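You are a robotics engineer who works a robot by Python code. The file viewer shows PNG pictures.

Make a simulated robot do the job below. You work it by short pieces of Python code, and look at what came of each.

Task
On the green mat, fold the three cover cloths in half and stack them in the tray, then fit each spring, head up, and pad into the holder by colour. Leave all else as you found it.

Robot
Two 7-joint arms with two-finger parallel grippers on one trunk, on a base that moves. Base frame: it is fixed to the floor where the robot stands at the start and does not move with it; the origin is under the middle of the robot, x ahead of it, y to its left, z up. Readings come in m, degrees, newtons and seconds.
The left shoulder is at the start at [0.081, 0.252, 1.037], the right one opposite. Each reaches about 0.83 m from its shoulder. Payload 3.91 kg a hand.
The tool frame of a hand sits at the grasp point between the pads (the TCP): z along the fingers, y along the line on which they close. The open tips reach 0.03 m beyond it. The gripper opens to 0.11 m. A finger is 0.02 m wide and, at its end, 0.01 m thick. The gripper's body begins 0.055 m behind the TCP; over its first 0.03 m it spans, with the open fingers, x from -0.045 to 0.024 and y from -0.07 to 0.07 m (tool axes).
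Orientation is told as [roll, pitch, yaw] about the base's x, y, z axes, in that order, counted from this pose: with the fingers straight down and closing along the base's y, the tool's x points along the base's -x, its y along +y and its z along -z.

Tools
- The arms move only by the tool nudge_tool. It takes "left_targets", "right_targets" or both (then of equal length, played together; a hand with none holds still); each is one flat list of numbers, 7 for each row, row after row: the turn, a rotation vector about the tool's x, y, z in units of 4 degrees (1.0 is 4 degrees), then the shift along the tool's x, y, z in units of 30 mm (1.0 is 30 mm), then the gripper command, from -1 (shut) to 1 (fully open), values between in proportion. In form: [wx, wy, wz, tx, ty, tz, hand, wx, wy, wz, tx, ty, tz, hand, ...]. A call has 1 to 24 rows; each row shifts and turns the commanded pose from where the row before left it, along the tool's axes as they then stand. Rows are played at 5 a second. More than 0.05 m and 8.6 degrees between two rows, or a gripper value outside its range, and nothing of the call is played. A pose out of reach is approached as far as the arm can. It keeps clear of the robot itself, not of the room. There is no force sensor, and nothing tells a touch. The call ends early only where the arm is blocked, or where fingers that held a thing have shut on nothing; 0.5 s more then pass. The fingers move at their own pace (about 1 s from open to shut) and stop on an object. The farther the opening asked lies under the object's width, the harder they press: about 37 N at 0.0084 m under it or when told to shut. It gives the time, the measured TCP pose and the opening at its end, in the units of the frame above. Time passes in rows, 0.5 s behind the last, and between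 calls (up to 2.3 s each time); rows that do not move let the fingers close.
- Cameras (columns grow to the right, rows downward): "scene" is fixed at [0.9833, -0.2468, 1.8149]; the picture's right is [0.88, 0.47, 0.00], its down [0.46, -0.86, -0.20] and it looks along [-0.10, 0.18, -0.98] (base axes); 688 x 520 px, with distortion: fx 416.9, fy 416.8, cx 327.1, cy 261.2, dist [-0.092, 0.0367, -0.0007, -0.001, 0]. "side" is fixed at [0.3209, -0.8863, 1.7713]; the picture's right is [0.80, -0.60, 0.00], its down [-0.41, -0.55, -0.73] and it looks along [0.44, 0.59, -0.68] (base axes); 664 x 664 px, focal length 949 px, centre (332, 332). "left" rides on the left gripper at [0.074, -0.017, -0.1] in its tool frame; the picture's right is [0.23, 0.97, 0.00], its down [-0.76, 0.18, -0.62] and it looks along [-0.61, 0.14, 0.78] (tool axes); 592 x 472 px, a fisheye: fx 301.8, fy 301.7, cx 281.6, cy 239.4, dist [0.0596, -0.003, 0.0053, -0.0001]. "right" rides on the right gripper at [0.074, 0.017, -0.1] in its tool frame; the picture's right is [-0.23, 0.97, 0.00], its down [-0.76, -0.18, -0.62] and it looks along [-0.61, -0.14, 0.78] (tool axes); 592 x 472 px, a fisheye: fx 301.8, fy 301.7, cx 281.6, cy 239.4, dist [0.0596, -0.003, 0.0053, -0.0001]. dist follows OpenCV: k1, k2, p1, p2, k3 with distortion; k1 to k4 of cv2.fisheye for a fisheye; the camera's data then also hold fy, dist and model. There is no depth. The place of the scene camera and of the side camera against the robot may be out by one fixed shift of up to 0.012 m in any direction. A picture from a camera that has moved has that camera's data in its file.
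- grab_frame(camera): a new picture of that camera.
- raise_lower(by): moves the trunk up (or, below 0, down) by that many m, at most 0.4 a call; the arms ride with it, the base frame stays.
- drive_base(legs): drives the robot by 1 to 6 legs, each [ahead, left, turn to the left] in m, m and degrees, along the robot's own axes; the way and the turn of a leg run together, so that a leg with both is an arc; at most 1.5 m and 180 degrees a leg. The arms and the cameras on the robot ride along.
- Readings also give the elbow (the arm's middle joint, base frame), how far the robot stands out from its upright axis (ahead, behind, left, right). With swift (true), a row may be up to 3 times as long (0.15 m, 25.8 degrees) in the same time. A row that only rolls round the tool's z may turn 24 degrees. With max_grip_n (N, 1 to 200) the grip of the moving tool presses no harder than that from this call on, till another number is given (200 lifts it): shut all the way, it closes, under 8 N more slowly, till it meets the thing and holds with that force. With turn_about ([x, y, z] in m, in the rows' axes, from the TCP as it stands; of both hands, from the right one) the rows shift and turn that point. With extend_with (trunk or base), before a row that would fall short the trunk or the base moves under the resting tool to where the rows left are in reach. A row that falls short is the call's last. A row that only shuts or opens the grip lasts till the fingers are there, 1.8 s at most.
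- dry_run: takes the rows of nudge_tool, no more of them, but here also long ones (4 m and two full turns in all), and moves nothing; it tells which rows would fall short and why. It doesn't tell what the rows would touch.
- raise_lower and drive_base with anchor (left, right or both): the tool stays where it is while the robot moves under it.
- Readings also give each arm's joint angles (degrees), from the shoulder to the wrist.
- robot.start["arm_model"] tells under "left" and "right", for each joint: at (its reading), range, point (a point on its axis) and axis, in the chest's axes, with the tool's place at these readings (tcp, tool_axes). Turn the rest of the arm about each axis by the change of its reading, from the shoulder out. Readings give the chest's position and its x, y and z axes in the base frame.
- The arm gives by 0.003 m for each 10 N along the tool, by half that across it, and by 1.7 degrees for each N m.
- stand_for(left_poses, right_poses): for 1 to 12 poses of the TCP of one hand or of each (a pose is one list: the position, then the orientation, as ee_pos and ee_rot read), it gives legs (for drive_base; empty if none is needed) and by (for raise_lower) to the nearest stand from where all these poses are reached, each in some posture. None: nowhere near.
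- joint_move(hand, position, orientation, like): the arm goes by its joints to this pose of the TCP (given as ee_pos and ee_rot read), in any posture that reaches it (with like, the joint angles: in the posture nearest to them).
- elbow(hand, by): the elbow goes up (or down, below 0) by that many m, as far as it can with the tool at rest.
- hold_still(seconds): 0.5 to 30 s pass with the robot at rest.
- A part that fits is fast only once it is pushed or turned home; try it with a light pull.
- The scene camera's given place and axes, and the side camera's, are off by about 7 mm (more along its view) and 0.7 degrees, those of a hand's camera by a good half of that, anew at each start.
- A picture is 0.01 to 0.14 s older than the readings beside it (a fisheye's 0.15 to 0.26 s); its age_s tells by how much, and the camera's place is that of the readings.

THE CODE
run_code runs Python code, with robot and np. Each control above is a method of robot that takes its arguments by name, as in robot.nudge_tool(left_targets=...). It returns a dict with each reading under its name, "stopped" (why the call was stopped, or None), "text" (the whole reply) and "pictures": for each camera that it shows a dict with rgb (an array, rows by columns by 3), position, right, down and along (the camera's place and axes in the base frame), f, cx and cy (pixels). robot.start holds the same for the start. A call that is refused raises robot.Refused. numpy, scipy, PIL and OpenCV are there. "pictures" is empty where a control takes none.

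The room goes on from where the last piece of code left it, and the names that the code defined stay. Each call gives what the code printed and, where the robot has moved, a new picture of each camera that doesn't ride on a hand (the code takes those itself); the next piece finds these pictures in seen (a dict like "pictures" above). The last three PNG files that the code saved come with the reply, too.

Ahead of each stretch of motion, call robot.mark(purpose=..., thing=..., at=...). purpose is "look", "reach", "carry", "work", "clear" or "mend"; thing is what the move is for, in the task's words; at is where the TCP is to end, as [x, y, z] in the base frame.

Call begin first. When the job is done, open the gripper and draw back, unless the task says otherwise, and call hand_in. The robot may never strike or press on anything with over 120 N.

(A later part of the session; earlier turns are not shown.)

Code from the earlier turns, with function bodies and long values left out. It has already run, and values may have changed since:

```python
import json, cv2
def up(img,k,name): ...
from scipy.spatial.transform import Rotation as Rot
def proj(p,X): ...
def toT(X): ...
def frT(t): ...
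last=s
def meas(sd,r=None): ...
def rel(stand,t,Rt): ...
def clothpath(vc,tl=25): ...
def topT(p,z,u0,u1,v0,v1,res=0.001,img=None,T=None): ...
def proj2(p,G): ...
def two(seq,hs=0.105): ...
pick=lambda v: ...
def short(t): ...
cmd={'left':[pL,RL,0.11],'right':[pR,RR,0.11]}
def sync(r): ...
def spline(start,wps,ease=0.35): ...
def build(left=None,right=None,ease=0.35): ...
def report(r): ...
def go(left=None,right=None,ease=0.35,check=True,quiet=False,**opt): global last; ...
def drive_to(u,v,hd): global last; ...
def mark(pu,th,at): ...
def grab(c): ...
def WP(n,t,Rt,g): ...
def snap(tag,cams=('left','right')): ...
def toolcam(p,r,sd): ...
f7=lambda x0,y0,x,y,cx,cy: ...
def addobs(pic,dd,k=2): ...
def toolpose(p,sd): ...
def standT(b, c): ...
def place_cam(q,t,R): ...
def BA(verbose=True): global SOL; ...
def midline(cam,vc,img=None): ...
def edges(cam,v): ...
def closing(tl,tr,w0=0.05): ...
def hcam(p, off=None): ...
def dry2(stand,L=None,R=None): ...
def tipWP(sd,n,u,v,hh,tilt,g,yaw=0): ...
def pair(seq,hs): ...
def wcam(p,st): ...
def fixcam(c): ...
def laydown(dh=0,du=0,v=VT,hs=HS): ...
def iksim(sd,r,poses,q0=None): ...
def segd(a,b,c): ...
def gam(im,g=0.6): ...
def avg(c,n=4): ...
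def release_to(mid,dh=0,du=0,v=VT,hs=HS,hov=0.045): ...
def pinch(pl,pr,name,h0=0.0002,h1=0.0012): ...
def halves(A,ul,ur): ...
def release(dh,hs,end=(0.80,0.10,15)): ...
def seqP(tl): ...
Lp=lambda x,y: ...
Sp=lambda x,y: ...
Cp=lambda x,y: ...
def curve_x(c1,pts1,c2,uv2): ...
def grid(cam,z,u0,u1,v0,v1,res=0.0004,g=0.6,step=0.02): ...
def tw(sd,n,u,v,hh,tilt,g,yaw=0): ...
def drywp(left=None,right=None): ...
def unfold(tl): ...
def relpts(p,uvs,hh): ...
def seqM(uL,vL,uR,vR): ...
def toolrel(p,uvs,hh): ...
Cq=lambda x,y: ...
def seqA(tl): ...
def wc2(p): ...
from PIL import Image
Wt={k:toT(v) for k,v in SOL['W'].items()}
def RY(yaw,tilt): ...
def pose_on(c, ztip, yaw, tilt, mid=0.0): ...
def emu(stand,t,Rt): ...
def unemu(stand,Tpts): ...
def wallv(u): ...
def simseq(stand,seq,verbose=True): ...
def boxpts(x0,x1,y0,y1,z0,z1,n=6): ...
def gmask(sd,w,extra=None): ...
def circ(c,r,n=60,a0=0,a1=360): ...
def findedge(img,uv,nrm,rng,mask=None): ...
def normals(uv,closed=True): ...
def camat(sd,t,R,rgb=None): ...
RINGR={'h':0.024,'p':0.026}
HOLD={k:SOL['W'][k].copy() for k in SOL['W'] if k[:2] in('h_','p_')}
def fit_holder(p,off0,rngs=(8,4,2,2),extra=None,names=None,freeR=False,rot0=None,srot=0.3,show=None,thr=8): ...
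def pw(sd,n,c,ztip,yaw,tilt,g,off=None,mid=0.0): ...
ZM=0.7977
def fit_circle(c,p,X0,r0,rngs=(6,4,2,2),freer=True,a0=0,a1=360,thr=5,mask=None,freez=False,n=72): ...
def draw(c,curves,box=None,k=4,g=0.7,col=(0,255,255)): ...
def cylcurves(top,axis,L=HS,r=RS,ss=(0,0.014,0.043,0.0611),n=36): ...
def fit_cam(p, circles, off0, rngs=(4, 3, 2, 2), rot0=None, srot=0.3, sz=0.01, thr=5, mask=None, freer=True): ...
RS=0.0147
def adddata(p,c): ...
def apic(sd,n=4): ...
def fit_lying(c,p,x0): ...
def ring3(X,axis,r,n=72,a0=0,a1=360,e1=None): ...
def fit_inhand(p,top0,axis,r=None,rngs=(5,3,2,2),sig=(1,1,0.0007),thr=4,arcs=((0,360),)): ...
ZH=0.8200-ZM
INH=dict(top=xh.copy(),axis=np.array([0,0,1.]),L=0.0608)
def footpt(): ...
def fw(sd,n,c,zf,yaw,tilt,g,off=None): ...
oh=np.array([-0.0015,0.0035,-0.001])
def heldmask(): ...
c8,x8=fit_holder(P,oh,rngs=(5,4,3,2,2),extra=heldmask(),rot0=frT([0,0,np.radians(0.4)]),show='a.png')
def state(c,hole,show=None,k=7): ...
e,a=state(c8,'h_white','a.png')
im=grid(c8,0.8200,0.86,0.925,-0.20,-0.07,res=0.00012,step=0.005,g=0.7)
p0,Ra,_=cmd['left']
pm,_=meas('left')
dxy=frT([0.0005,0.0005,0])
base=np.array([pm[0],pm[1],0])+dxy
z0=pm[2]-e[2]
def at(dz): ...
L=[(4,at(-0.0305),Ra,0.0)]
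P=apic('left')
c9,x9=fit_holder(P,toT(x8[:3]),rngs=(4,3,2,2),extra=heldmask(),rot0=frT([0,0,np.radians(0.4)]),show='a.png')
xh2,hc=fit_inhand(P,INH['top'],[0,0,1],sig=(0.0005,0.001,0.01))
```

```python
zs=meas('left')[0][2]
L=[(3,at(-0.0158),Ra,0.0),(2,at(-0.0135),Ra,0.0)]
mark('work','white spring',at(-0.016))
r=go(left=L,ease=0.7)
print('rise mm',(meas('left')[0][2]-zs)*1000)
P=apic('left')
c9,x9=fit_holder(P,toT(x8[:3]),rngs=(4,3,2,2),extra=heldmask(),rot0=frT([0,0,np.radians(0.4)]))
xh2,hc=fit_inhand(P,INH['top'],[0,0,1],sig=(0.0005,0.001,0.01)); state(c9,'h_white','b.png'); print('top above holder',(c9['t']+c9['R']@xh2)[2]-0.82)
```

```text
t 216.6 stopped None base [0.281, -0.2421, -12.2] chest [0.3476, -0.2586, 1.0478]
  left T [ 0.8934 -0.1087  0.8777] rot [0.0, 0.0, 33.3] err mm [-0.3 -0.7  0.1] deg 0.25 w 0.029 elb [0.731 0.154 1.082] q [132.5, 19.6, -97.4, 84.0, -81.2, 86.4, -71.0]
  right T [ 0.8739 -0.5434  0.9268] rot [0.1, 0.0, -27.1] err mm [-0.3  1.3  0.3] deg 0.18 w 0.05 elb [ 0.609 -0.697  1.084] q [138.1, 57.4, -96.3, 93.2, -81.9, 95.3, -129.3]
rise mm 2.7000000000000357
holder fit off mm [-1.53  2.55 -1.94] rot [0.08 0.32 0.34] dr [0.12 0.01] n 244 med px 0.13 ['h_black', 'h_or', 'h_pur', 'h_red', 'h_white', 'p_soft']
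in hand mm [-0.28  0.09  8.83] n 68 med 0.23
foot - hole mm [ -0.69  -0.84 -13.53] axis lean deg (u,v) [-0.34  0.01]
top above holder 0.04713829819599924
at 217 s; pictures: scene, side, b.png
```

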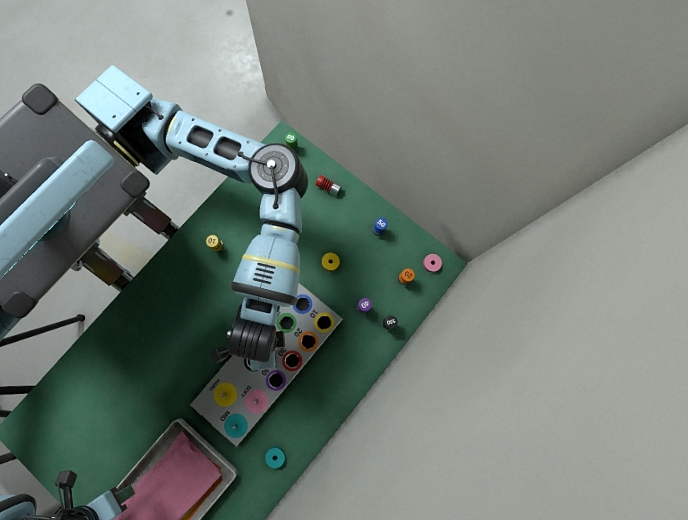

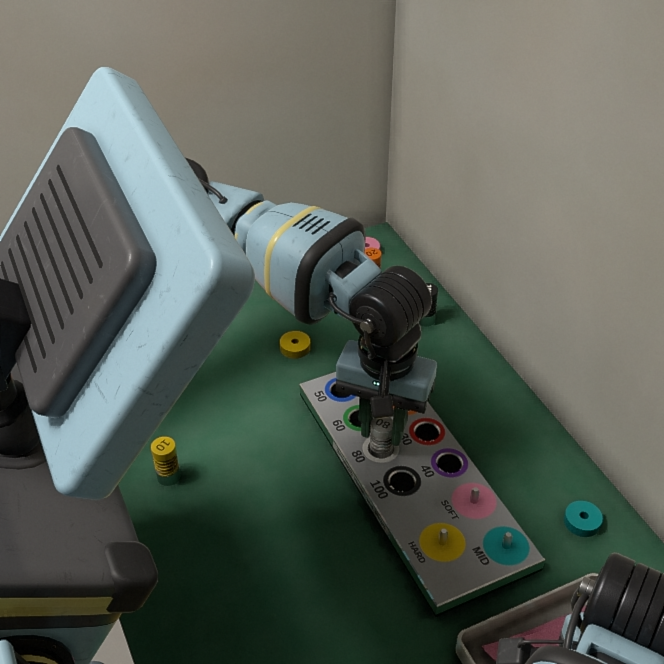

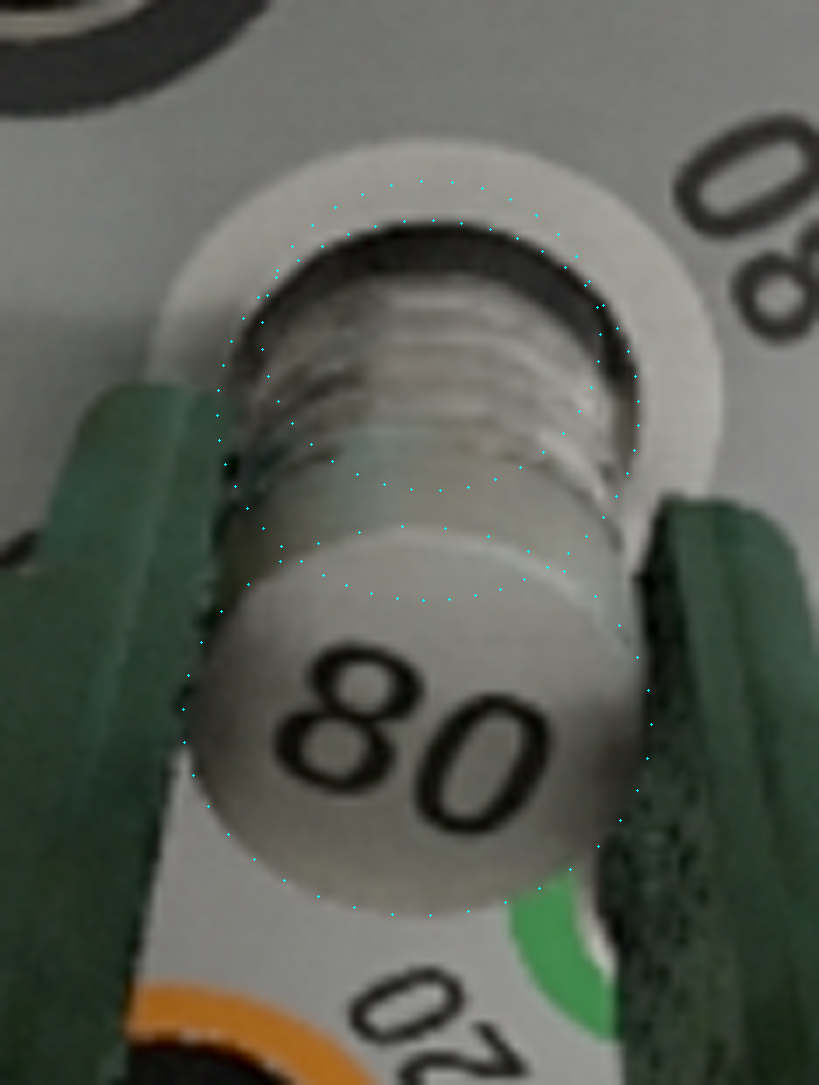

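```python
PA=apic('left',24)
def boost(p,c,X,half=32,k=10,lo=None,hi=None):
    uv=proj(c,X)[0].round().astype(int); A=p['f32'][uv[1]-half:uv[1]+half,uv[0]-half:uv[0]+half].mean(2)
    cen=A[half-8:half+8,half-8:half+8]; lo=cen.mean()-8; hi=cen.mean()+14
    im=cv2.resize(np.clip((A-lo)/(hi-lo),0,1)*255,None,fx=k,fy=k,interpolation=cv2.INTER_CUBIC).clip(0,255).astype(np.uint8); im=np.dstack([im]*3)
    for dz,col in((0.016,(255,0,0)),(0.020,(0,255,255))):
        for a in proj(c,circ(X-[0,0,dz],0.0154,24)): cv2.circle(im,tuple(((a-uv+half)*k+(k-1)/2).round().astype(int)),2,col,-1)
    return im
Image.fromarray(np.hstack([boost(PA,c9,HOLD['h_black'],36,8),boost(PA,c9,HOLD['h_pur'],36,8)])).save('a.png')
```

```text
at 217 s; pictures: a.png
```

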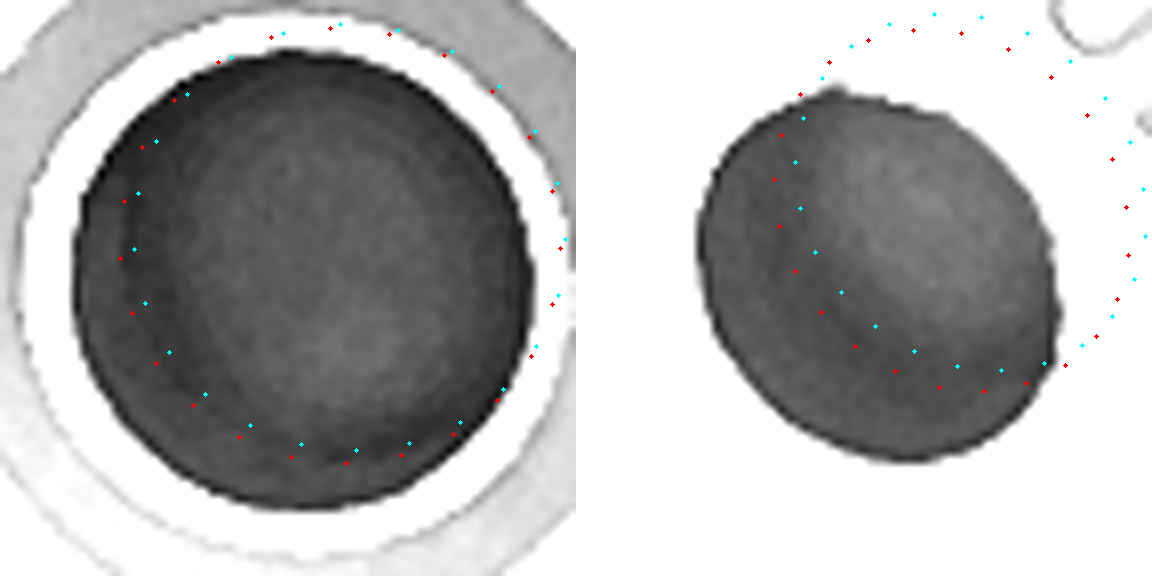

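```python
AZ=9.5; dR=np.array([np.cos(np.radians(AZ)),np.sin(np.radians(AZ)),0]); headR=np.array([0.7152,0.2790,ZM+0.0147])
def redpose(up_=0,back=0,tilt=45):
    R=RY(AZ,tilt); cr=headR+0.013*dR; return cr-0.023*R[:,2]+[0,0,up_]-back*dR,R
oR=np.array([-0.005,0.0,-0.003])
def T2WP(n,tR,g,off): return WP(n,tR[0]-off,tR[1],g)
p0,Ra,_=cmd['left']
Lrel=[(2,at(-0.0172),Ra,0.0),(1,at(-0.0172),Ra,0.045)]
Lgo=[(3,at(-0.016)+[0,0,0.04],Ra,0.045),T2WP(7,(np.array([0.81,0.09,ZM+0.135]),RY(30,18)),0.055,oR),T2WP(8,redpose(0.055,0.01),0.055,oR)]
Lpk=[T2WP(5,redpose(),0.055,oR)]
def show_sim(wps,start=None,q0=None,every=2):
    ps=spline(start or cmd['left'],wps,0.4); o=iksim('left',last,ps,q0)
    for i,((q,Pp),(p,R,g)) in enumerate(zip(o,ps)):
        if i%every==every-1 or i==len(ps)-1:
            cam=toT(p+R@[0.08,-0.017,-0.11]); print(i,q.round(0),'elb',Pp[3].round(3),'wr',Pp[5].round(3),'wall',((wallv(Pp[:,0])-Pp[:,1])*0.955)[3:].min().round(3),'cam',(cam-[0,0,ZM]).round(3),'tip',(toT(p+0.03*R[:,2])-[0,0,ZM]).round(3))
    return o[-1][0],list(ps[-1])
q1,s1=show_sim(Lgo+Lpk)
print(drywp(left=Lgo+Lpk))
t,R=redpose(); INHr=dict(top=R.T@(headR-t),axis=R.T@dR,L=0.0608); print(INHr)
def fw2(n,c,zf,yaw,tilt,g,off,I):
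    R=RY(yaw,tilt); t=np.array([c[0],c[1],ZM+zf])-R@(I['top']+I['L']*I['axis']); return WP(n,t-off,R,g)
for yaw in(90,105):
    Lc=[T2WP(3,redpose(0.05),0,oR),fw2(20,Wt['h_red'],ZH+0.03,yaw,-45,0,oh,INHr),fw2(3,Wt['h_red'],ZH-0.016,yaw,-45,0,oh,INHr)]
    show_sim(Lc,s1,q1,3); print(drywp(left=Lgo+Lpk+Lc))
```

```text
1 [135.  19. -96.  83. -79.  89. -72.] elb [0.729 0.153 1.095] wr [ 0.894 -0.108  1.094] wall 0.313 cam [ 0.849 -0.177  0.216] tip [ 0.894 -0.108  0.076]
3 [136.  21. -96.  85. -79.  90. -72.] elb [0.726 0.16  1.104] wr [ 0.889 -0.102  1.11 ] wall 0.308 cam [ 0.845 -0.169  0.231] tip [ 0.891 -0.1    0.092]
5 [139.  30. -97.  96. -82.  91. -74.] elb [0.706 0.208 1.113] wr [ 0.859 -0.06   1.118] wall 0.267 cam [ 0.815 -0.12   0.233] tip [ 0.873 -0.047  0.101]
7 [142.  43. -98. 110. -87.  92. -78.] elb [0.664 0.274 1.116] wr [0.812 0.002 1.12 ] wall 0.217 cam [ 0.771 -0.048  0.228] tip [0.848 0.028 0.107]
9 [ 145.   56. -100.  122.  -94.   92.  -85.] elb [0.611 0.329 1.108] wr [0.764 0.061 1.116] wall 0.18 cam [0.728 0.02  0.218] tip [0.823 0.095 0.109]
11 [ 146.   71. -101.  133. -103.   90.  -94.] elb [0.542 0.375 1.084] wr [0.71  0.117 1.103] wall 0.156 cam [0.683 0.084 0.199] tip [0.797 0.153 0.106]
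13 [ 146.   91. -103.  143. -114.   83. -109.] elb [0.438 0.404 1.04 ] wr [0.646 0.179 1.076] wall 0.157 cam [0.632 0.155 0.168] tip [0.765 0.214 0.097]
15 [ 144.  109. -105.  146. -122.   71. -127.] elb [0.337 0.395 1.   ] wr [0.595 0.232 1.045] wall 0.197 cam [0.593 0.214 0.134] tip [0.739 0.261 0.083]
17 [ 143.  117. -107.  146. -125.   63. -135.] elb [0.295 0.38  0.987] wr [0.575 0.255 1.021] wall 0.214 cam [0.577 0.238 0.11 ] tip [0.728 0.28  0.068]
19 [ 142.  117. -112.  145. -131.   59. -133.] elb [0.296 0.381 0.987] wr [0.578 0.255 0.998] wall 0.213 cam [0.581 0.238 0.087] tip [0.731 0.281 0.045]
21 [ 141.  115. -118.  143. -137.   56. -130.] elb [0.302 0.383 0.987] wr [0.583 0.256 0.973] wall 0.21 cam [0.586 0.239 0.062] tip [0.736 0.282 0.02 ]
22 [ 141.  115. -120.  143. -139.   55. -129.] elb [0.304 0.384 0.987] wr [0.584 0.256 0.966] wall 0.209 cam [0.587 0.24  0.055] tip [0.738 0.282 0.013]
left : row 3, 4 (row 3: joint 4 at its end; short by 0.082 m and 13.0 degrees
{'top': array([9.19238816e-03, 1.59559562e-17, 1.38076118e-02]), 'axis': array([-7.07106781e-01, -4.94533507e-18,  7.07106781e-01]), 'L': 0.0608}
2 [ 143.  115. -109.  144. -127.   62. -134.] elb [0.305 0.384 0.99 ] wr [0.584 0.256 1.016] wall 0.208 cam [0.587 0.24  0.105] tip [0.738 0.282 0.063]
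5 [ 145.  107. -108.  143. -122.   69. -124.] elb [0.349 0.398 1.003] wr [0.61  0.236 1.036] wall 0.19 cam [0.607 0.211 0.127] tip [0.751 0.259 0.071]
8 [ 147.   88. -107.  137. -109.   76. -101.] elb [0.452 0.402 1.044] wr [0.676 0.192 1.065] wall 0.155 cam [0.661 0.143 0.165] tip [0.784 0.199 0.076]
11 [ 145.   68. -106.  122.  -90.   74.  -82.] elb [0.554 0.369 1.085] wr [0.765 0.144 1.087] wall 0.157 cam [0.743 0.066 0.208] tip [0.829 0.117 0.08 ]
14 [ 140.   53. -103.  103.  -72.   68.  -71.] elb [0.63  0.317 1.093] wr [0.852 0.104 1.088] wall 0.185 cam [0.837 0.002 0.24 ] tip [0.878 0.028 0.085]
17 [133.  41. -99.  86. -58.  64. -65.] elb [0.679 0.266 1.078] wr [0.918 0.071 1.072] wall 0.22 cam [ 0.917 -0.042  0.253] tip [ 0.923 -0.051  0.091]
20 [129.  34. -96.  75. -50.  62. -60.] elb [0.704 0.229 1.06 ] wr [0.953 0.047 1.054] wall 0.248 cam [ 0.967 -0.066  0.253] tip [ 0.954 -0.102  0.095]
23 [127.  32. -95.  73. -49.  60. -60.] elb [0.709 0.221 1.05 ] wr [0.96  0.042 1.039] wall 0.255 cam [ 0.977 -0.071  0.241] tip [ 0.96  -0.114  0.086]
25 [124.  32. -96.  73. -49.  58. -62.] elb [0.71  0.22  1.033] wr [0.96  0.042 1.003] wall 0.255 cam [ 0.977 -0.071  0.206] tip [ 0.96  -0.114  0.05 ]
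left : row 3, 4, 5 (row 3: joint 4 at its end; short by 0.082 m and 13.0 degrees
2 [ 143.  115. -109.  144. -127.   62. -134.] elb [0.305 0.384 0.99 ] wr [0.584 0.256 1.016] wall 0.208 cam [0.587 0.24  0.105] tip [0.738 0.282 0.063]
5 [ 145.  107. -108.  144. -122.   69. -123.] elb [0.347 0.397 1.002] wr [0.609 0.236 1.035] wall 0.191 cam [0.607 0.209 0.126] tip [0.751 0.259 0.072]
8 [ 147.   89. -108.  138. -111.   75.  -97.] elb [0.447 0.403 1.042] wr [0.671 0.191 1.063] wall 0.155 cam [0.661 0.139 0.164] tip [0.784 0.199 0.077]
11 [ 146.   70. -107.  124.  -94.   72.  -74.] elb [0.546 0.373 1.082] wr [0.752 0.144 1.083] wall 0.156 cam [0.743 0.061 0.206] tip [0.829 0.117 0.081]
14 [ 141.   55. -103.  108.  -78.   64.  -58.] elb [0.618 0.327 1.092] wr [0.83  0.103 1.084] wall 0.179 cam [ 0.835 -0.001  0.239] tip [0.879 0.027 0.086]
17 [ 135.   45. -100.   95.  -67.   56.  -46.] elb [0.665 0.283 1.08 ] wr [0.886 0.068 1.07 ] wall 0.207 cam [ 0.912 -0.041  0.252] tip [ 0.924 -0.051  0.091]
20 [130.  38. -97.  87. -61.  50. -39.] elb [0.69  0.253 1.066] wr [0.916 0.043 1.053] wall 0.23 cam [ 0.958 -0.064  0.253] tip [ 0.955 -0.102  0.095]
23 [129.  37. -97.  85. -60.  47. -38.] elb [0.695 0.246 1.057] wr [0.921 0.037 1.039] wall 0.235 cam [ 0.967 -0.068  0.241] tip [ 0.962 -0.113  0.086]
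25 [125.  37. -98.  85. -61.  45. -39.] elb [0.696 0.245 1.04 ] wr [0.921 0.037 1.003] wall 0.235 cam [ 0.967 -0.068  0.206] tip [ 0.962 -0.113  0.05 ]
left : row 3, 4, 5 (row 3: joint 4 at its end; short by 0.082 m and 13.0 degrees
at 217 s; pictures: scene, side
```

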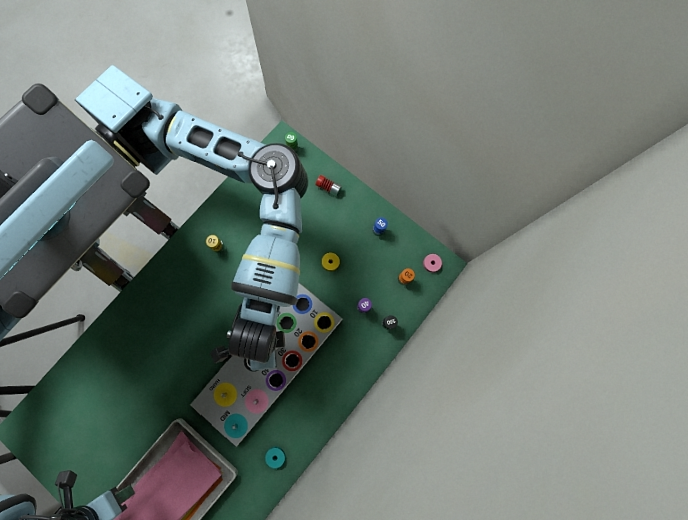

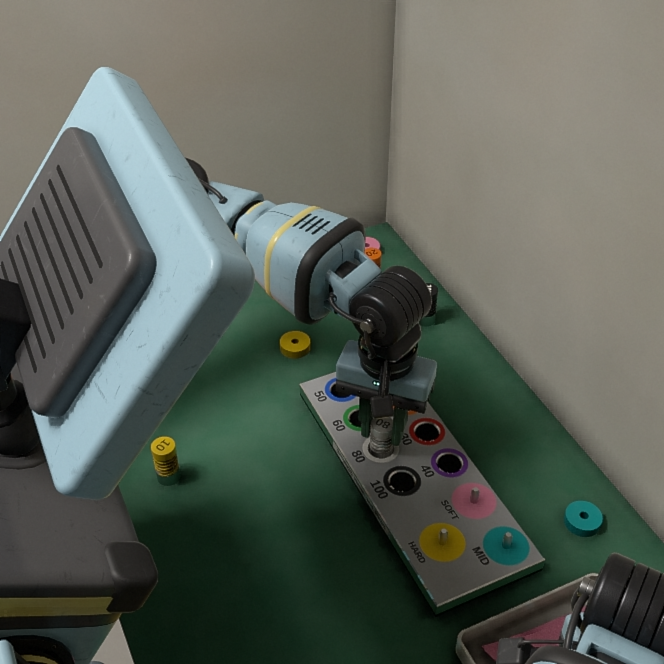

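```python
def redpose(up_=0,back=0,tilt=30):
    R=RY(AZ,tilt); cr=headR+0.014*dR; return cr-0.022*R[:,2]+[0,0,up_]-back*dR,R
Lgo=[(3,at(-0.016)+[0,0,0.04],Ra,0.045),T2WP(8,(np.array([0.81,0.09,ZM+0.13]),RY(30,13)),0.055,oR),T2WP(8,redpose(0.05,0.0),0.055,oR)]
Lpk=[T2WP(5,redpose(),0.055,oR)]
q1,s1=show_sim(Lgo+Lpk,every=3)
print(drywp(left=Lgo+Lpk))
t,R=redpose(); INHr=dict(top=R.T@(headR-t),axis=R.T@dR,L=0.0608); print(INHr)
for yaw in(90,105):
    Lc=[T2WP(3,redpose(0.05),0,oR),fw2(20,Wt['h_red'],ZH+0.03,yaw,-60,0,oh,INHr),fw2(3,Wt['h_red'],ZH-0.016,yaw,-60,0,oh,INHr)]
    show_sim(Lc,s1,q1,3); print(drywp(left=Lgo+Lpk+Lc))
```

```text
2 [136.  19. -96.  83. -79.  90. -72.] elb [0.728 0.153 1.1  ] wr [ 0.894 -0.108  1.105] wall 0.314 cam [ 0.849 -0.177  0.227] tip [ 0.894 -0.108  0.087]
5 [138.  27. -96.  93. -80.  91. -73.] elb [0.712 0.197 1.109] wr [ 0.869 -0.069  1.114] wall 0.277 cam [ 0.824 -0.132  0.233] tip [ 0.877 -0.061  0.097]
8 [141.  44. -98. 110. -86.  92. -80.] elb [0.66  0.281 1.11 ] wr [0.815 0.015 1.117] wall 0.211 cam [ 0.77  -0.037  0.228] tip [0.843 0.034 0.102]
11 [144.  62. -99. 123. -92.  92. -92.] elb [0.586 0.349 1.095] wr [0.759 0.095 1.113] wall 0.167 cam [0.717 0.053 0.217] tip [0.81  0.12  0.103]
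14 [ 144.   85. -100.  134. -103.   87. -113.] elb [0.466 0.4   1.052] wr [0.687 0.188 1.09 ] wall 0.153 cam [0.652 0.158 0.187] tip [0.77  0.212 0.09 ]
17 [ 143.  104. -102.  137. -109.   77. -135.] elb [0.364 0.401 1.014] wr [0.634 0.258 1.058] wall 0.181 cam [0.607 0.236 0.151] tip [0.74  0.277 0.068]
20 [ 141.  106. -106.  137. -113.   71. -136.] elb [0.353 0.399 1.01 ] wr [0.629 0.264 1.028] wall 0.183 cam [0.603 0.242 0.121] tip [0.738 0.282 0.04 ]
23 [ 138.  106. -110.  136. -118.   67. -134.] elb [0.352 0.399 1.01 ] wr [0.629 0.264 0.999] wall 0.183 cam [0.603 0.242 0.092] tip [0.738 0.282 0.011]
OK
{'top': array([1.21243557e-02, 3.08267723e-17, 1.50000000e-02]), 'axis': array([-8.66025404e-01, -4.94533507e-18,  5.00000000e-01]), 'L': 0.0608}
2 [ 142.  106. -103.  137. -110.   75. -137.] elb [0.355 0.399 1.011] wr [0.63  0.264 1.049] wall 0.182 cam [0.603 0.242 0.142] tip [0.738 0.282 0.061]
5 [ 143.   99. -102.  134. -104.   78. -129.] elb [0.392 0.404 1.023] wr [0.656 0.249 1.064] wall 0.17 cam [0.624 0.217 0.16 ] tip [0.75  0.258 0.067]
8 [ 143.   84. -102.  126.  -91.   79. -111.] elb [0.475 0.398 1.053] wr [0.722 0.216 1.08 ] wall 0.152 cam [0.682 0.158 0.192] tip [0.783 0.197 0.072]
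11 [ 140.   68. -102.  111.  -74.   75.  -96.] elb [0.56  0.367 1.074] wr [0.805 0.179 1.083] wall 0.157 cam [0.764 0.092 0.224] tip [0.827 0.114 0.076]
14 [ 134.   54. -100.   95.  -57.   68.  -86.] elb [0.628 0.323 1.071] wr [0.88  0.145 1.065] wall 0.181 cam [0.852 0.036 0.243] tip [0.876 0.024 0.083]
17 [127.  44. -96.  82. -44.  62. -78.] elb [0.672 0.278 1.05 ] wr [0.931 0.11  1.034] wall 0.21 cam [ 0.925 -0.004  0.244] tip [ 0.922 -0.054  0.09 ]
20 [123.  37. -93.  75. -36.  57. -74.] elb [0.695 0.246 1.03 ] wr [0.956 0.082 1.01 ] wall 0.234 cam [ 0.969 -0.029  0.238] tip [ 0.953 -0.105  0.095]
23 [121.  35. -93.  73. -35.  55. -74.] elb [0.7   0.238 1.02 ] wr [0.96  0.075 0.993] wall 0.241 cam [ 0.977 -0.034  0.225] tip [ 0.96  -0.116  0.086]
25 [117.  35. -93.  71. -35.  54. -77.] elb [0.7   0.235 1.002] wr [0.96  0.075 0.958] wall 0.244 cam [ 0.977 -0.034  0.189] tip [ 0.96  -0.116  0.05 ]
OK
2 [ 142.  106. -103.  137. -110.   75. -137.] elb [0.355 0.399 1.011] wr [0.63  0.264 1.049] wall 0.182 cam [0.603 0.242 0.142] tip [0.738 0.282 0.061]
5 [ 143.   99. -102.  135. -104.   78. -128.] elb [0.39  0.404 1.022] wr [0.654 0.249 1.063] wall 0.171 cam [0.624 0.216 0.16 ] tip [0.75  0.258 0.068]
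8 [ 144.   85. -103.  127.  -92.   78. -108.] elb [0.467 0.4   1.05 ] wr [0.715 0.218 1.078] wall 0.153 cam [0.68  0.156 0.191] tip [0.783 0.197 0.072]
11 [ 141.   70. -102.  115.  -77.   70.  -89.] elb [0.546 0.374 1.071] wr [0.788 0.183 1.08 ] wall 0.154 cam [0.76  0.089 0.223] tip [0.827 0.113 0.077]
14 [ 135.   58. -100.  103.  -62.   59.  -74.] elb [0.609 0.338 1.07 ] wr [0.851 0.147 1.061] wall 0.171 cam [0.844 0.035 0.242] tip [0.877 0.023 0.084]
17 [129.  49. -98.  94. -52.  48. -63.] elb [0.651 0.302 1.053] wr [0.891 0.109 1.032] wall 0.193 cam [ 0.911 -0.004  0.244] tip [ 0.924 -0.055  0.09 ]
20 [124.  43. -96.  89. -47.  39. -55.] elb [0.675 0.275 1.037] wr [0.909 0.077 1.009] wall 0.212 cam [ 0.95  -0.027  0.238] tip [ 0.955 -0.105  0.095]
23 [122.  41. -95.  88. -45.  36. -55.] elb [0.68  0.268 1.028] wr [0.913 0.069 0.993] wall 0.217 cam [ 0.958 -0.032  0.225] tip [ 0.962 -0.115  0.086]
25 [118.  41. -95.  86. -45.  34. -58.] elb [0.681 0.266 1.008] wr [0.913 0.069 0.958] wall 0.22 cam [ 0.958 -0.032  0.189] tip [ 0.962 -0.115  0.05 ]
OK
at 217 s; pictures: scene, side
```

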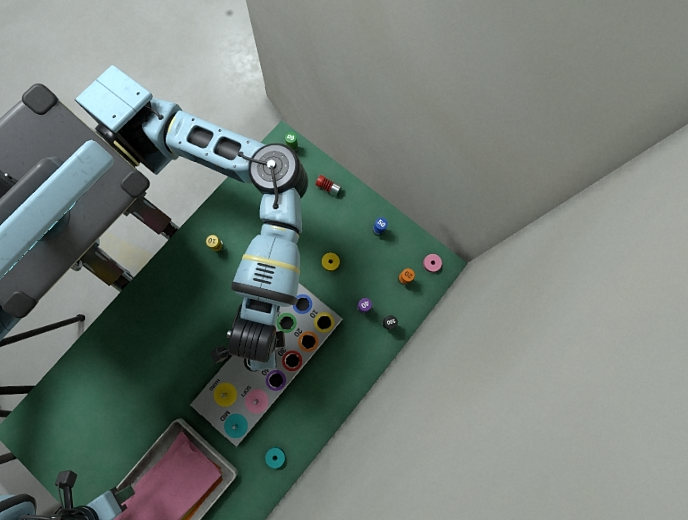

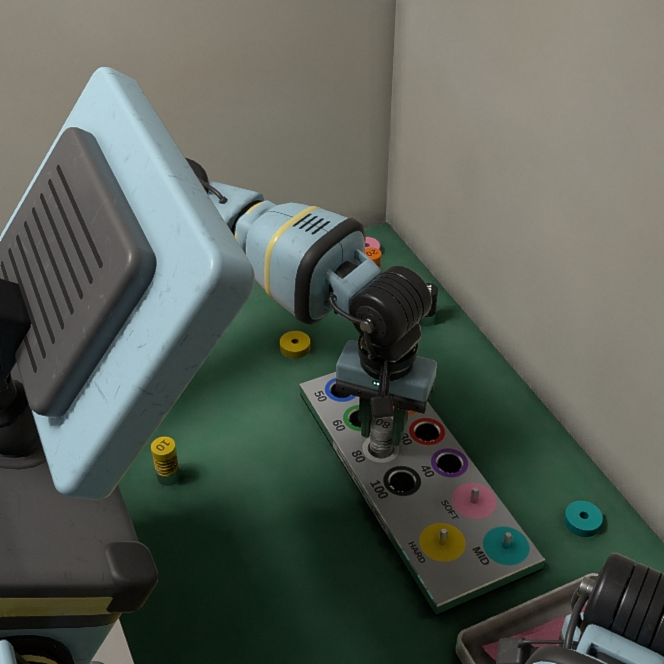

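```python
TILTR=33
def redpose(up_=0,back=0,tilt=TILTR):
    R=RY(AZ,tilt); cr=headR+0.014*dR; return cr-0.022*R[:,2]+[0,0,up_]-back*dR,R
Lrel=[(1,at(-0.0168),Ra,0.0),(1,at(-0.0168),Ra,0.046)]
Lgo=[(3,at(-0.016)+[0,0,0.04],Ra,0.046),T2WP(8,(np.array([0.81,0.09,ZM+0.125]),RY(30,14)),0.055,oR),T2WP(9,redpose(0.04,0.0),0.055,oR)]
print(drywp(left=Lgo+[T2WP(5,redpose(),0.055,oR)]))
mark('clear','white spring',Lgo[0][1])
r=go(left=Lrel,ease=1,quiet=True)
mark('mend','red spring',Lgo[-1][1])
r=go(left=Lgo,ease=0.4)
P=apic('left'); up(gam(P['rgb'],0.7),2,'a.png')
```

```text
OK
t 222.5 stopped None base [0.281, -0.2421, -12.2] chest [0.3481, -0.2589, 1.0468]
  left T [0.7207 0.2795 0.8736] rot [-0.1, -33.0, -2.6] err mm [-1.5  0.1 -0.3] deg 0.22 w 0.0548 elb [0.341 0.396 1.005] q [141.7, 108.1, -105.1, 138.7, -114.1, 70.6, -136.6]
  right T [ 0.8739 -0.5435  0.9265] rot [0.1, 0.1, -27.1] err mm [-0.3  1.2 -0. ] deg 0.21 w 0.05 elb [ 0.609 -0.697  1.083] q [138.2, 57.4, -96.3, 93.2, -81.9, 95.4, -129.2]
at 222 s; pictures: scene, side, a.png
```

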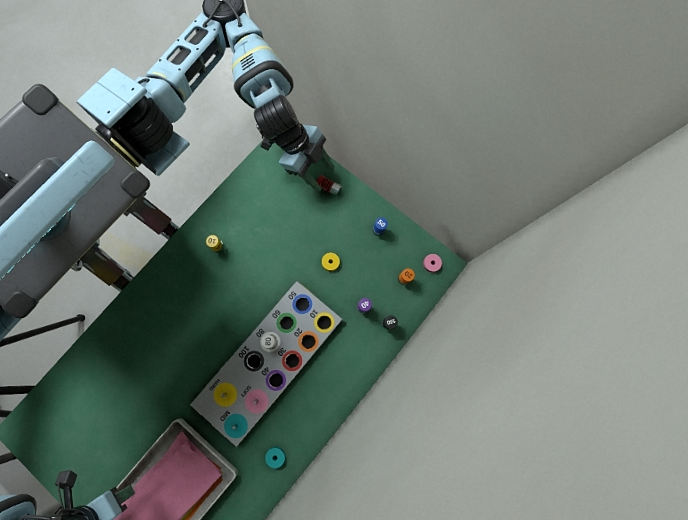

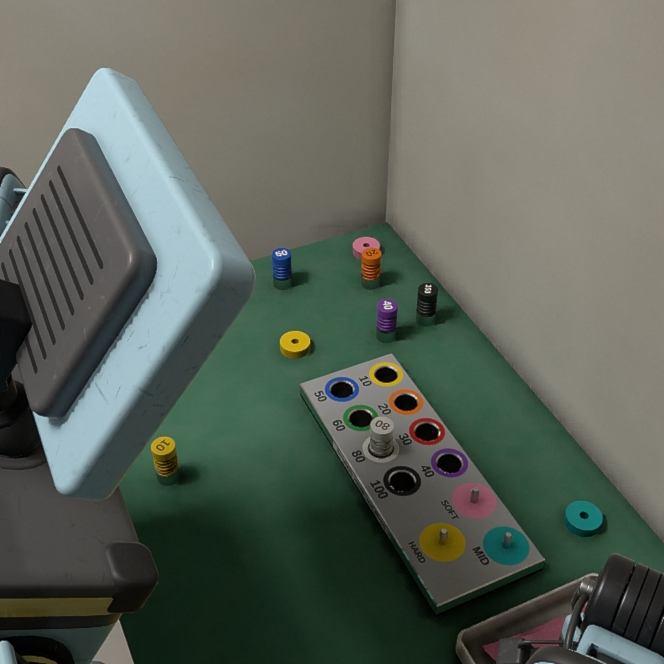

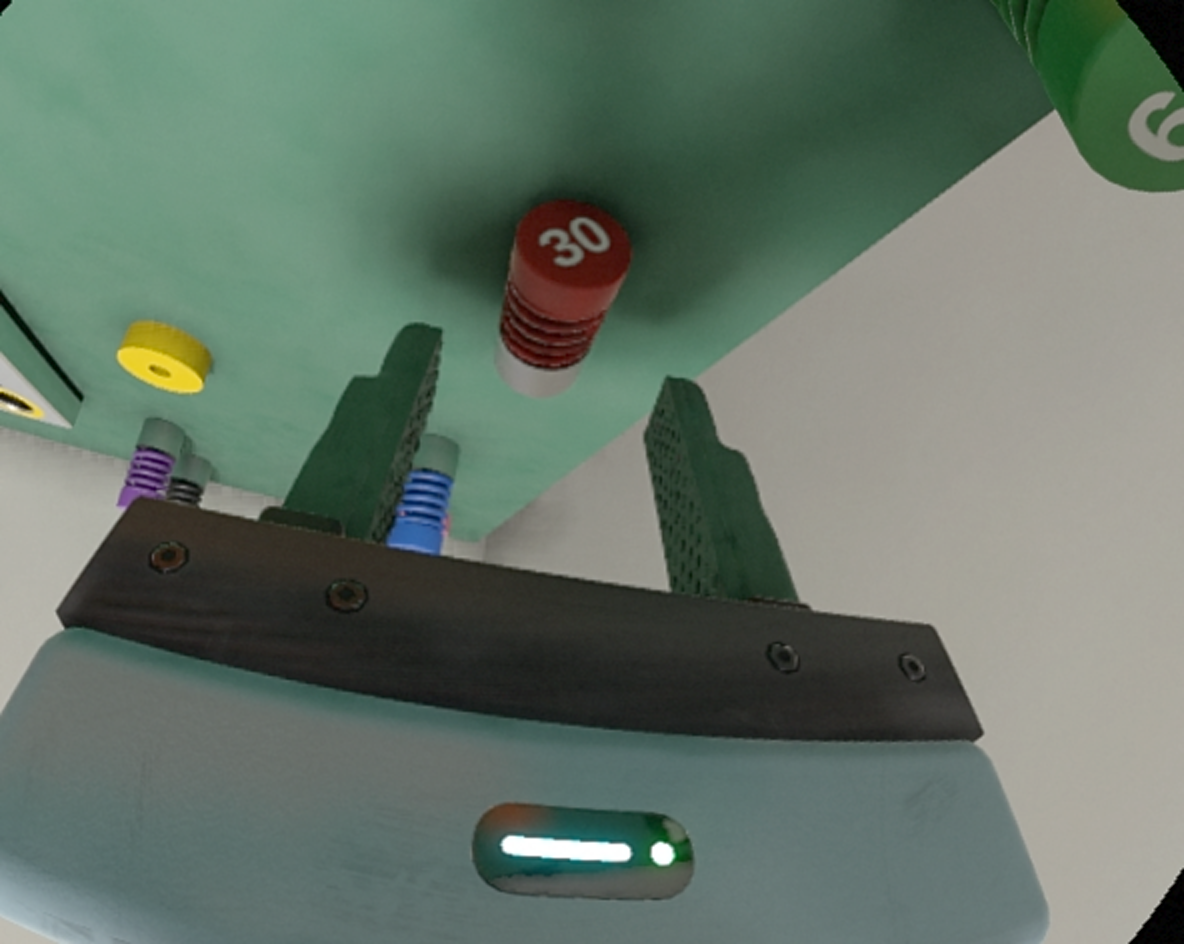

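```python
RP=0.0225
CI=[(SOL['W']['s_green'],RS,0,360,0),(SOL['W']['d_yel'],RP,0,360,1),(HOLD['h_yel'],RINGR['h'],0,360,1)]
c10,x10=fit_cam(P,CI,oR,rngs=(10,7,4,3,2),srot=0.2,rot0=frT([0,0,np.radians(0.43)]),freer=False,sz=0.004,thr=3)
cv=[]
for n in('s_blue','s_pur','s_green','s_black'): cv+=cylcurves(SOL['W'][n],[0,0,-1],ss=(0,0.0611))
cv+=[circ(SOL['W']['d_yel'],RP),circ(HOLD['h_yel'],RINGR['h']),frT(np.c_[np.linspace(0.55,1.14,60),np.full(60,0.3523),np.full(60,ZM)])]
cv+=cylcurves(frT(headR),frT(dR),r=RS,ss=(0,0.0608))
Image.fromarray(draw(c10,cv,box=(0,0,592,300),k=2)).save('a.png')
Image.fromarray(draw(c10,cylcurves(frT(headR),frT(dR),r=RS,ss=(0,0.012,0.041,0.0608)),k=7)).save('b.png')
```

```text
fit off mm [-4.48 -1.49 -2.91] rot [0.74 0.14 0.91] dr [-0. -0.] n 112 med px 0.3
at 222 s; pictures: a.png, b.png
```

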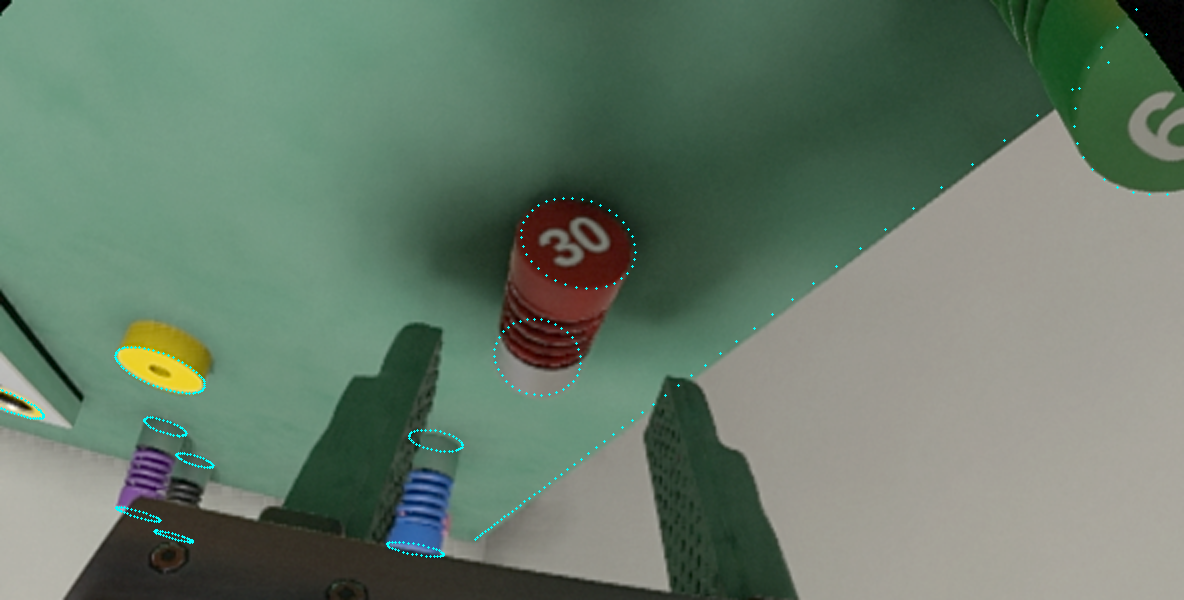

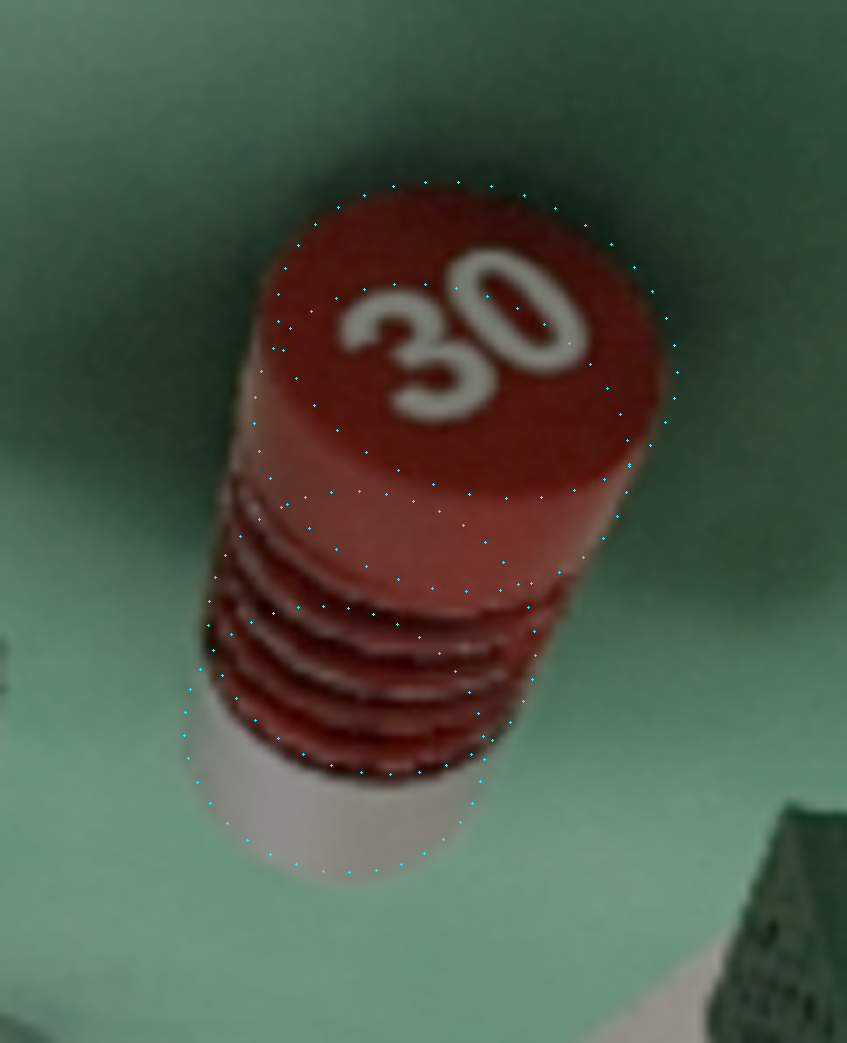

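```python
oR=toT(x10[:3]).copy(); headR=headR+[0.0003,-0.0006,0]; AZ=9.6
L=[T2WP(4,redpose(0.0005),0.052,oR)]; L+=[(1,L[0][1],L[0][2],0.0)]
mark('mend','red spring',L[-1][1])
r=go(left=L,ease=0.5)
P=apic('left'); up(gam(P['rgb'],0.7),2,'a.png'); PRG=P
t,R=redpose(0.0005); INH=dict(top=R.T@(headR-t),axis=R.T@dR,L=0.0608); print(INH)
xh,hc=fit_inhand(P,INH['top'],INH['axis'],sig=(0.003,0.001,0.003))
Image.fromarray(draw(hc,cylcurves(xh,INH['axis'],r=RS,ss=(0,0.012,0.041,0.0608)),k=7)).save('b.png')
```

```text
t 224.3 stopped None base [0.281, -0.2421, -12.2] chest [0.348, -0.2587, 1.0468]
  left T [0.7205 0.2797 0.8346] rot [-0.2, -33.0, -2.0] err mm [-1.5 -0.5  0.3] deg 0.29 w 0.0292 elb [0.34  0.396 1.008] q [137.3, 107.8, -110.3, 138.2, -121.7, 63.9, -133.0]
  right T [ 0.8737 -0.5434  0.9266] rot [0.1, 0.1, -27.1] err mm [-0.4  1.3  0.1] deg 0.21 w 0.05 elb [ 0.609 -0.697  1.083] q [138.2, 57.4, -96.3, 93.2, -81.9, 95.4, -129.2]
{'top': array([1.20136896e-02, 2.44345971e-05, 1.47944004e-02]), 'axis': array([-0.83866929, -0.00174533,  0.54463821]), 'L': 0.0608}
in hand mm [10.45 -0.   15.95] n 72 med 0.22
at 224 s; pictures: scene, side, a.png, b.png
```

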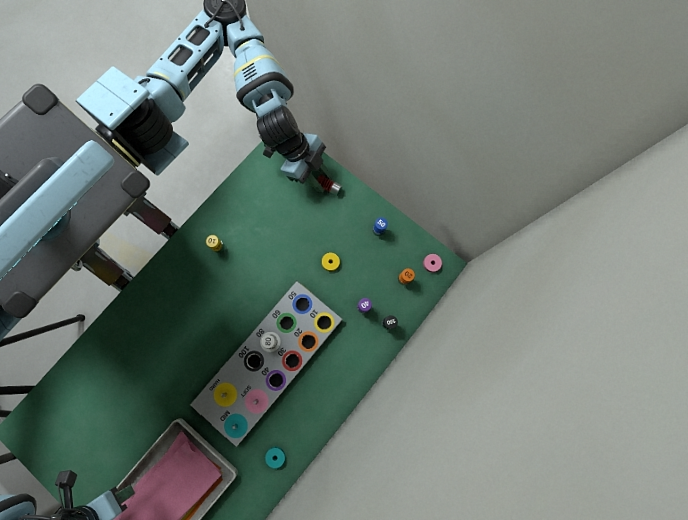

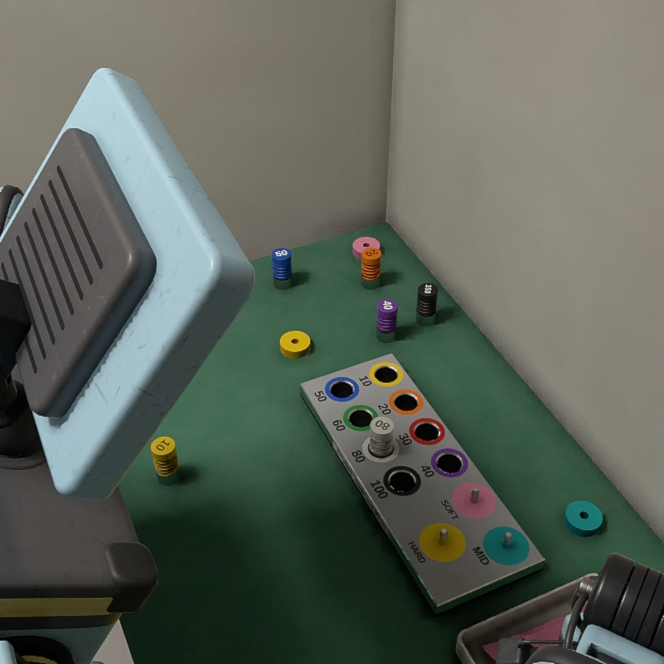

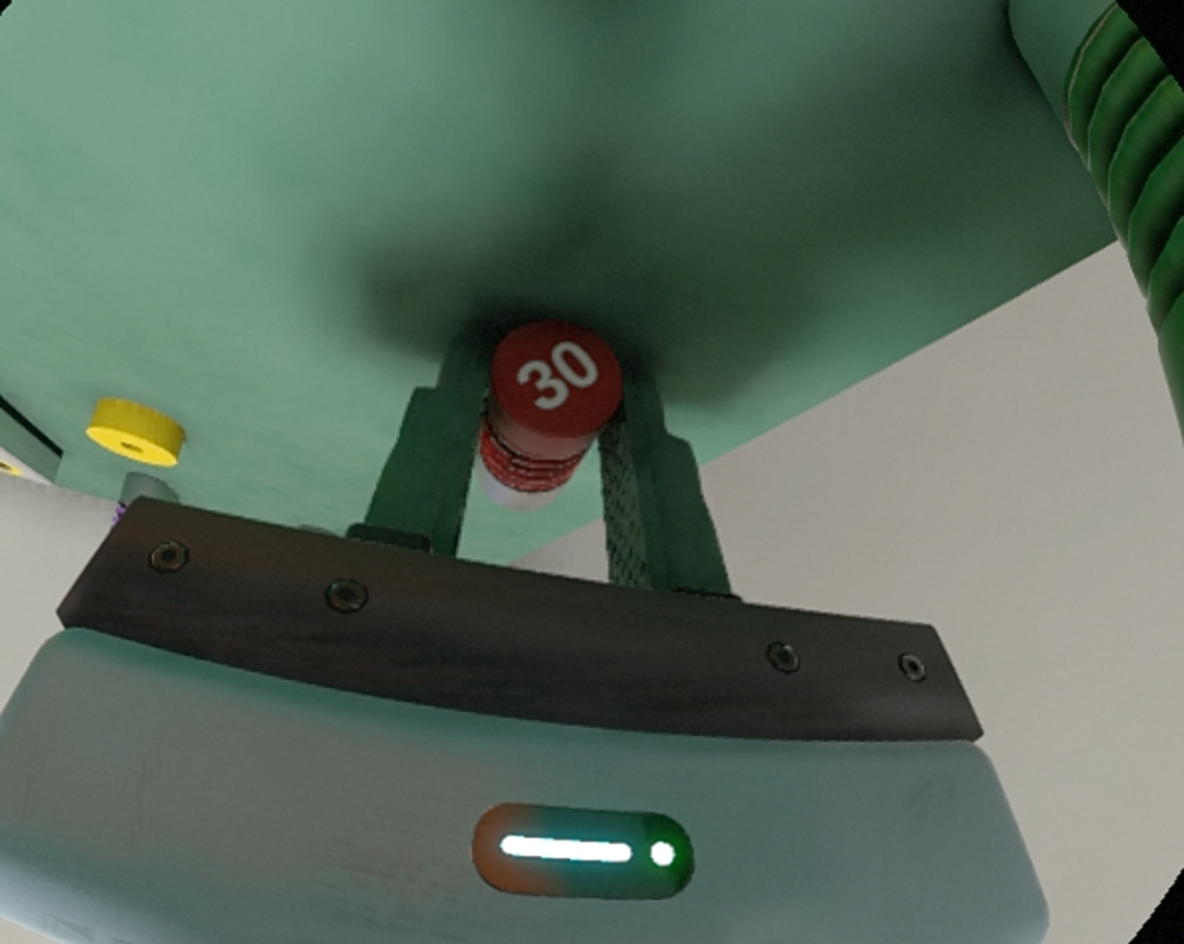

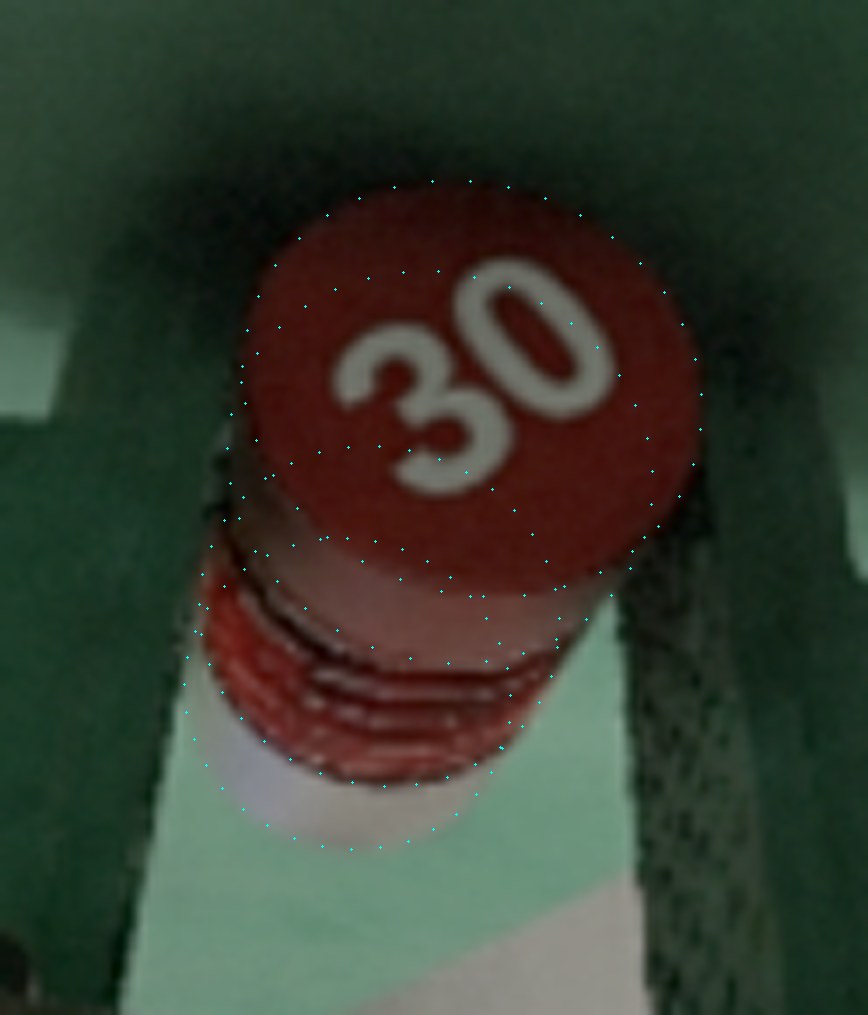

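```python
INH['top']=xh.copy(); INH['axis']=np.array([-np.cos(np.radians(33)),0,np.sin(np.radians(33))])
OB={k:(Wt[k][0],Wt[k][1],0.015,0.0611) for k in Wt if k.startswith('s_') and k not in('s_red','s_white')}
OB.update({k:(Wt[k][0],Wt[k][1],0.0225,0.013) for k in Wt if k.startswith('d_')}); OB.update({k:(Wt[k][0],Wt[k][1],0.005,ZH+0.023) for k in Wt if k.startswith('p_')})
def placed(hole): OB[hole]=(Wt[hole][0],Wt[hole][1],0.015,ZH+0.045)
placed('h_white')
def handpts(sd,w,held=None):
    s_=-1 if sd=='left' else 1; G={}
    G['finger']=np.concatenate([boxpts(-.0098,.0098,s*w/2,s*(w/2+.0105),0.008,0.03,4) for s in(1,-1)]+[boxpts(-.011,.011,s*w/2,s*(w/2+.019),-0.055,0.01,5) for s in(1,-1)])
    G['body']=np.concatenate([boxpts(-.045,.026,y,y+0.03,-0.12,-0.055,5) for y in np.arange(-0.075,0.07,0.03)])
    d=np.random.RandomState(0).randn(120,3); d/=np.linalg.norm(d,axis=1,keepdims=True)
    G['cam']=np.array([0.08,s_*0.017,-0.11])+0.03*d; G['wrist']=np.array([0,0,-0.19])+0.075*d
    if held: G['held']=np.concatenate(cylcurves(held['top'],held['axis'],r=held.get('r',RS),ss=np.linspace(0,held['L'],5),n=16))
    return G
def clear(sd,wps,off,held=None,start=None,ease=0.4,skip=(),w=None,lim=0.03):
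    ps=spline(start or cmd[sd],wps,ease); st=start or cmd[sd]; ps=[tuple(st)]+ps; out={}
    for i in range(1,len(ps)):
      for f in(0.5,1):
        p=ps[i-1][0]*(1-f)+ps[i][0]*f; R=ps[i][1] if f==1 else Rot.from_rotvec(Rot.from_matrix(ps[i][1]@ps[i-1][1].T).as_rotvec()*f).as_matrix()@ps[i-1][1]
        ww=max(ps[i][2],2*held.get('r',RS) if held else 0)
        for nm,G in handpts(sd,ww,held).items():
            X=toT(p+G@R.T)+off-[0,0,ZM]; D={}
            for k,(u,v,r_,z) in OB.items():
                if k in skip: continue
                a=np.hypot(X[:,0]-u,X[:,1]-v)-r_; b=X[:,2]-z; D[k]=np.where((a<0)&(b<0),np.maximum(a,b),np.hypot(a.clip(0),b.clip(0))).min()
            a=np.maximum(np.maximum(0.841-X[:,0],X[:,0]-0.987),np.maximum(-0.332-X[:,1],X[:,1]-0.045)); b=X[:,2]-ZH
            D['holder']=np.where((a<0)&(b<0),np.maximum(a,b),np.hypot(a.clip(0),b.clip(0))).min()
            a=np.maximum(np.maximum(0.841-X[:,0],X[:,0]-1.032),np.maximum(-0.686-X[:,1],X[:,1]+0.372)); b=X[:,2]-0.03
            D['tray']=np.where((a<0)&(b<0),np.maximum(a,b),np.hypot(a.clip(0),b.clip(0))).min()
            D['mat']=X[:,2].min(); D['far']=(1.142-X[:,0]).min(); D['lwall']=((wallv(X[:,0])-X[:,1])*0.955).min()
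            for k,dv in D.items():
                if dv<out.get((nm,k),(lim,))[0]: out[nm,k]=(dv,i)
    print('clear:',', '.join(f'{a}-{b} {v[0]*1000:.0f}@{v[1]}' for (a,b),v in sorted(out.items(),key=lambda t:t[1][0])))
p0,Ra,_=cmd['left']; oh=np.array([0.0,0.002,-0.0015])
L=[(3,p0+[0,0,0.045],Ra,0.0),fw('left',19,Wt['h_red']+[-0.002,0.006,0],ZH+0.028,100,-57,0.0,oh),fw('left',2,Wt['h_red'],ZH+0.014,100,-57,0.0,oh)]
clear('left',L,oh,INH); build(left=L,ease=0.5); show_sim(L,every=4)
```

```text
clear: held-mat 8@1, finger-mat 11@1, held-holder 14@24, finger-h_white 23@24, held-d_yel 27@13, cam-s_green 29@1
Traceback (most recent call last):
  File "code93", line 36, in <module>
    clear('left',L,oh,INH); build(left=L,ease=0.5); show_sim(L,every=4)
                            ~~~~~^^^^^^^^^^^^^^^^^
  File "code8", line 20, in build
    assert mt<=0.05 and mr<=8.6 and len(A)<=24,(sd,mt,mr,len(A))
           ^^^^^^^^^^^^^^^^^^^^^^^^^^^^^^^^^^^
AssertionError: ('left', np.float64(0.0328612612199659), np.float64(9.483173003791913), 24)
at 224 s; pictures: none, as the robot has not moved
```

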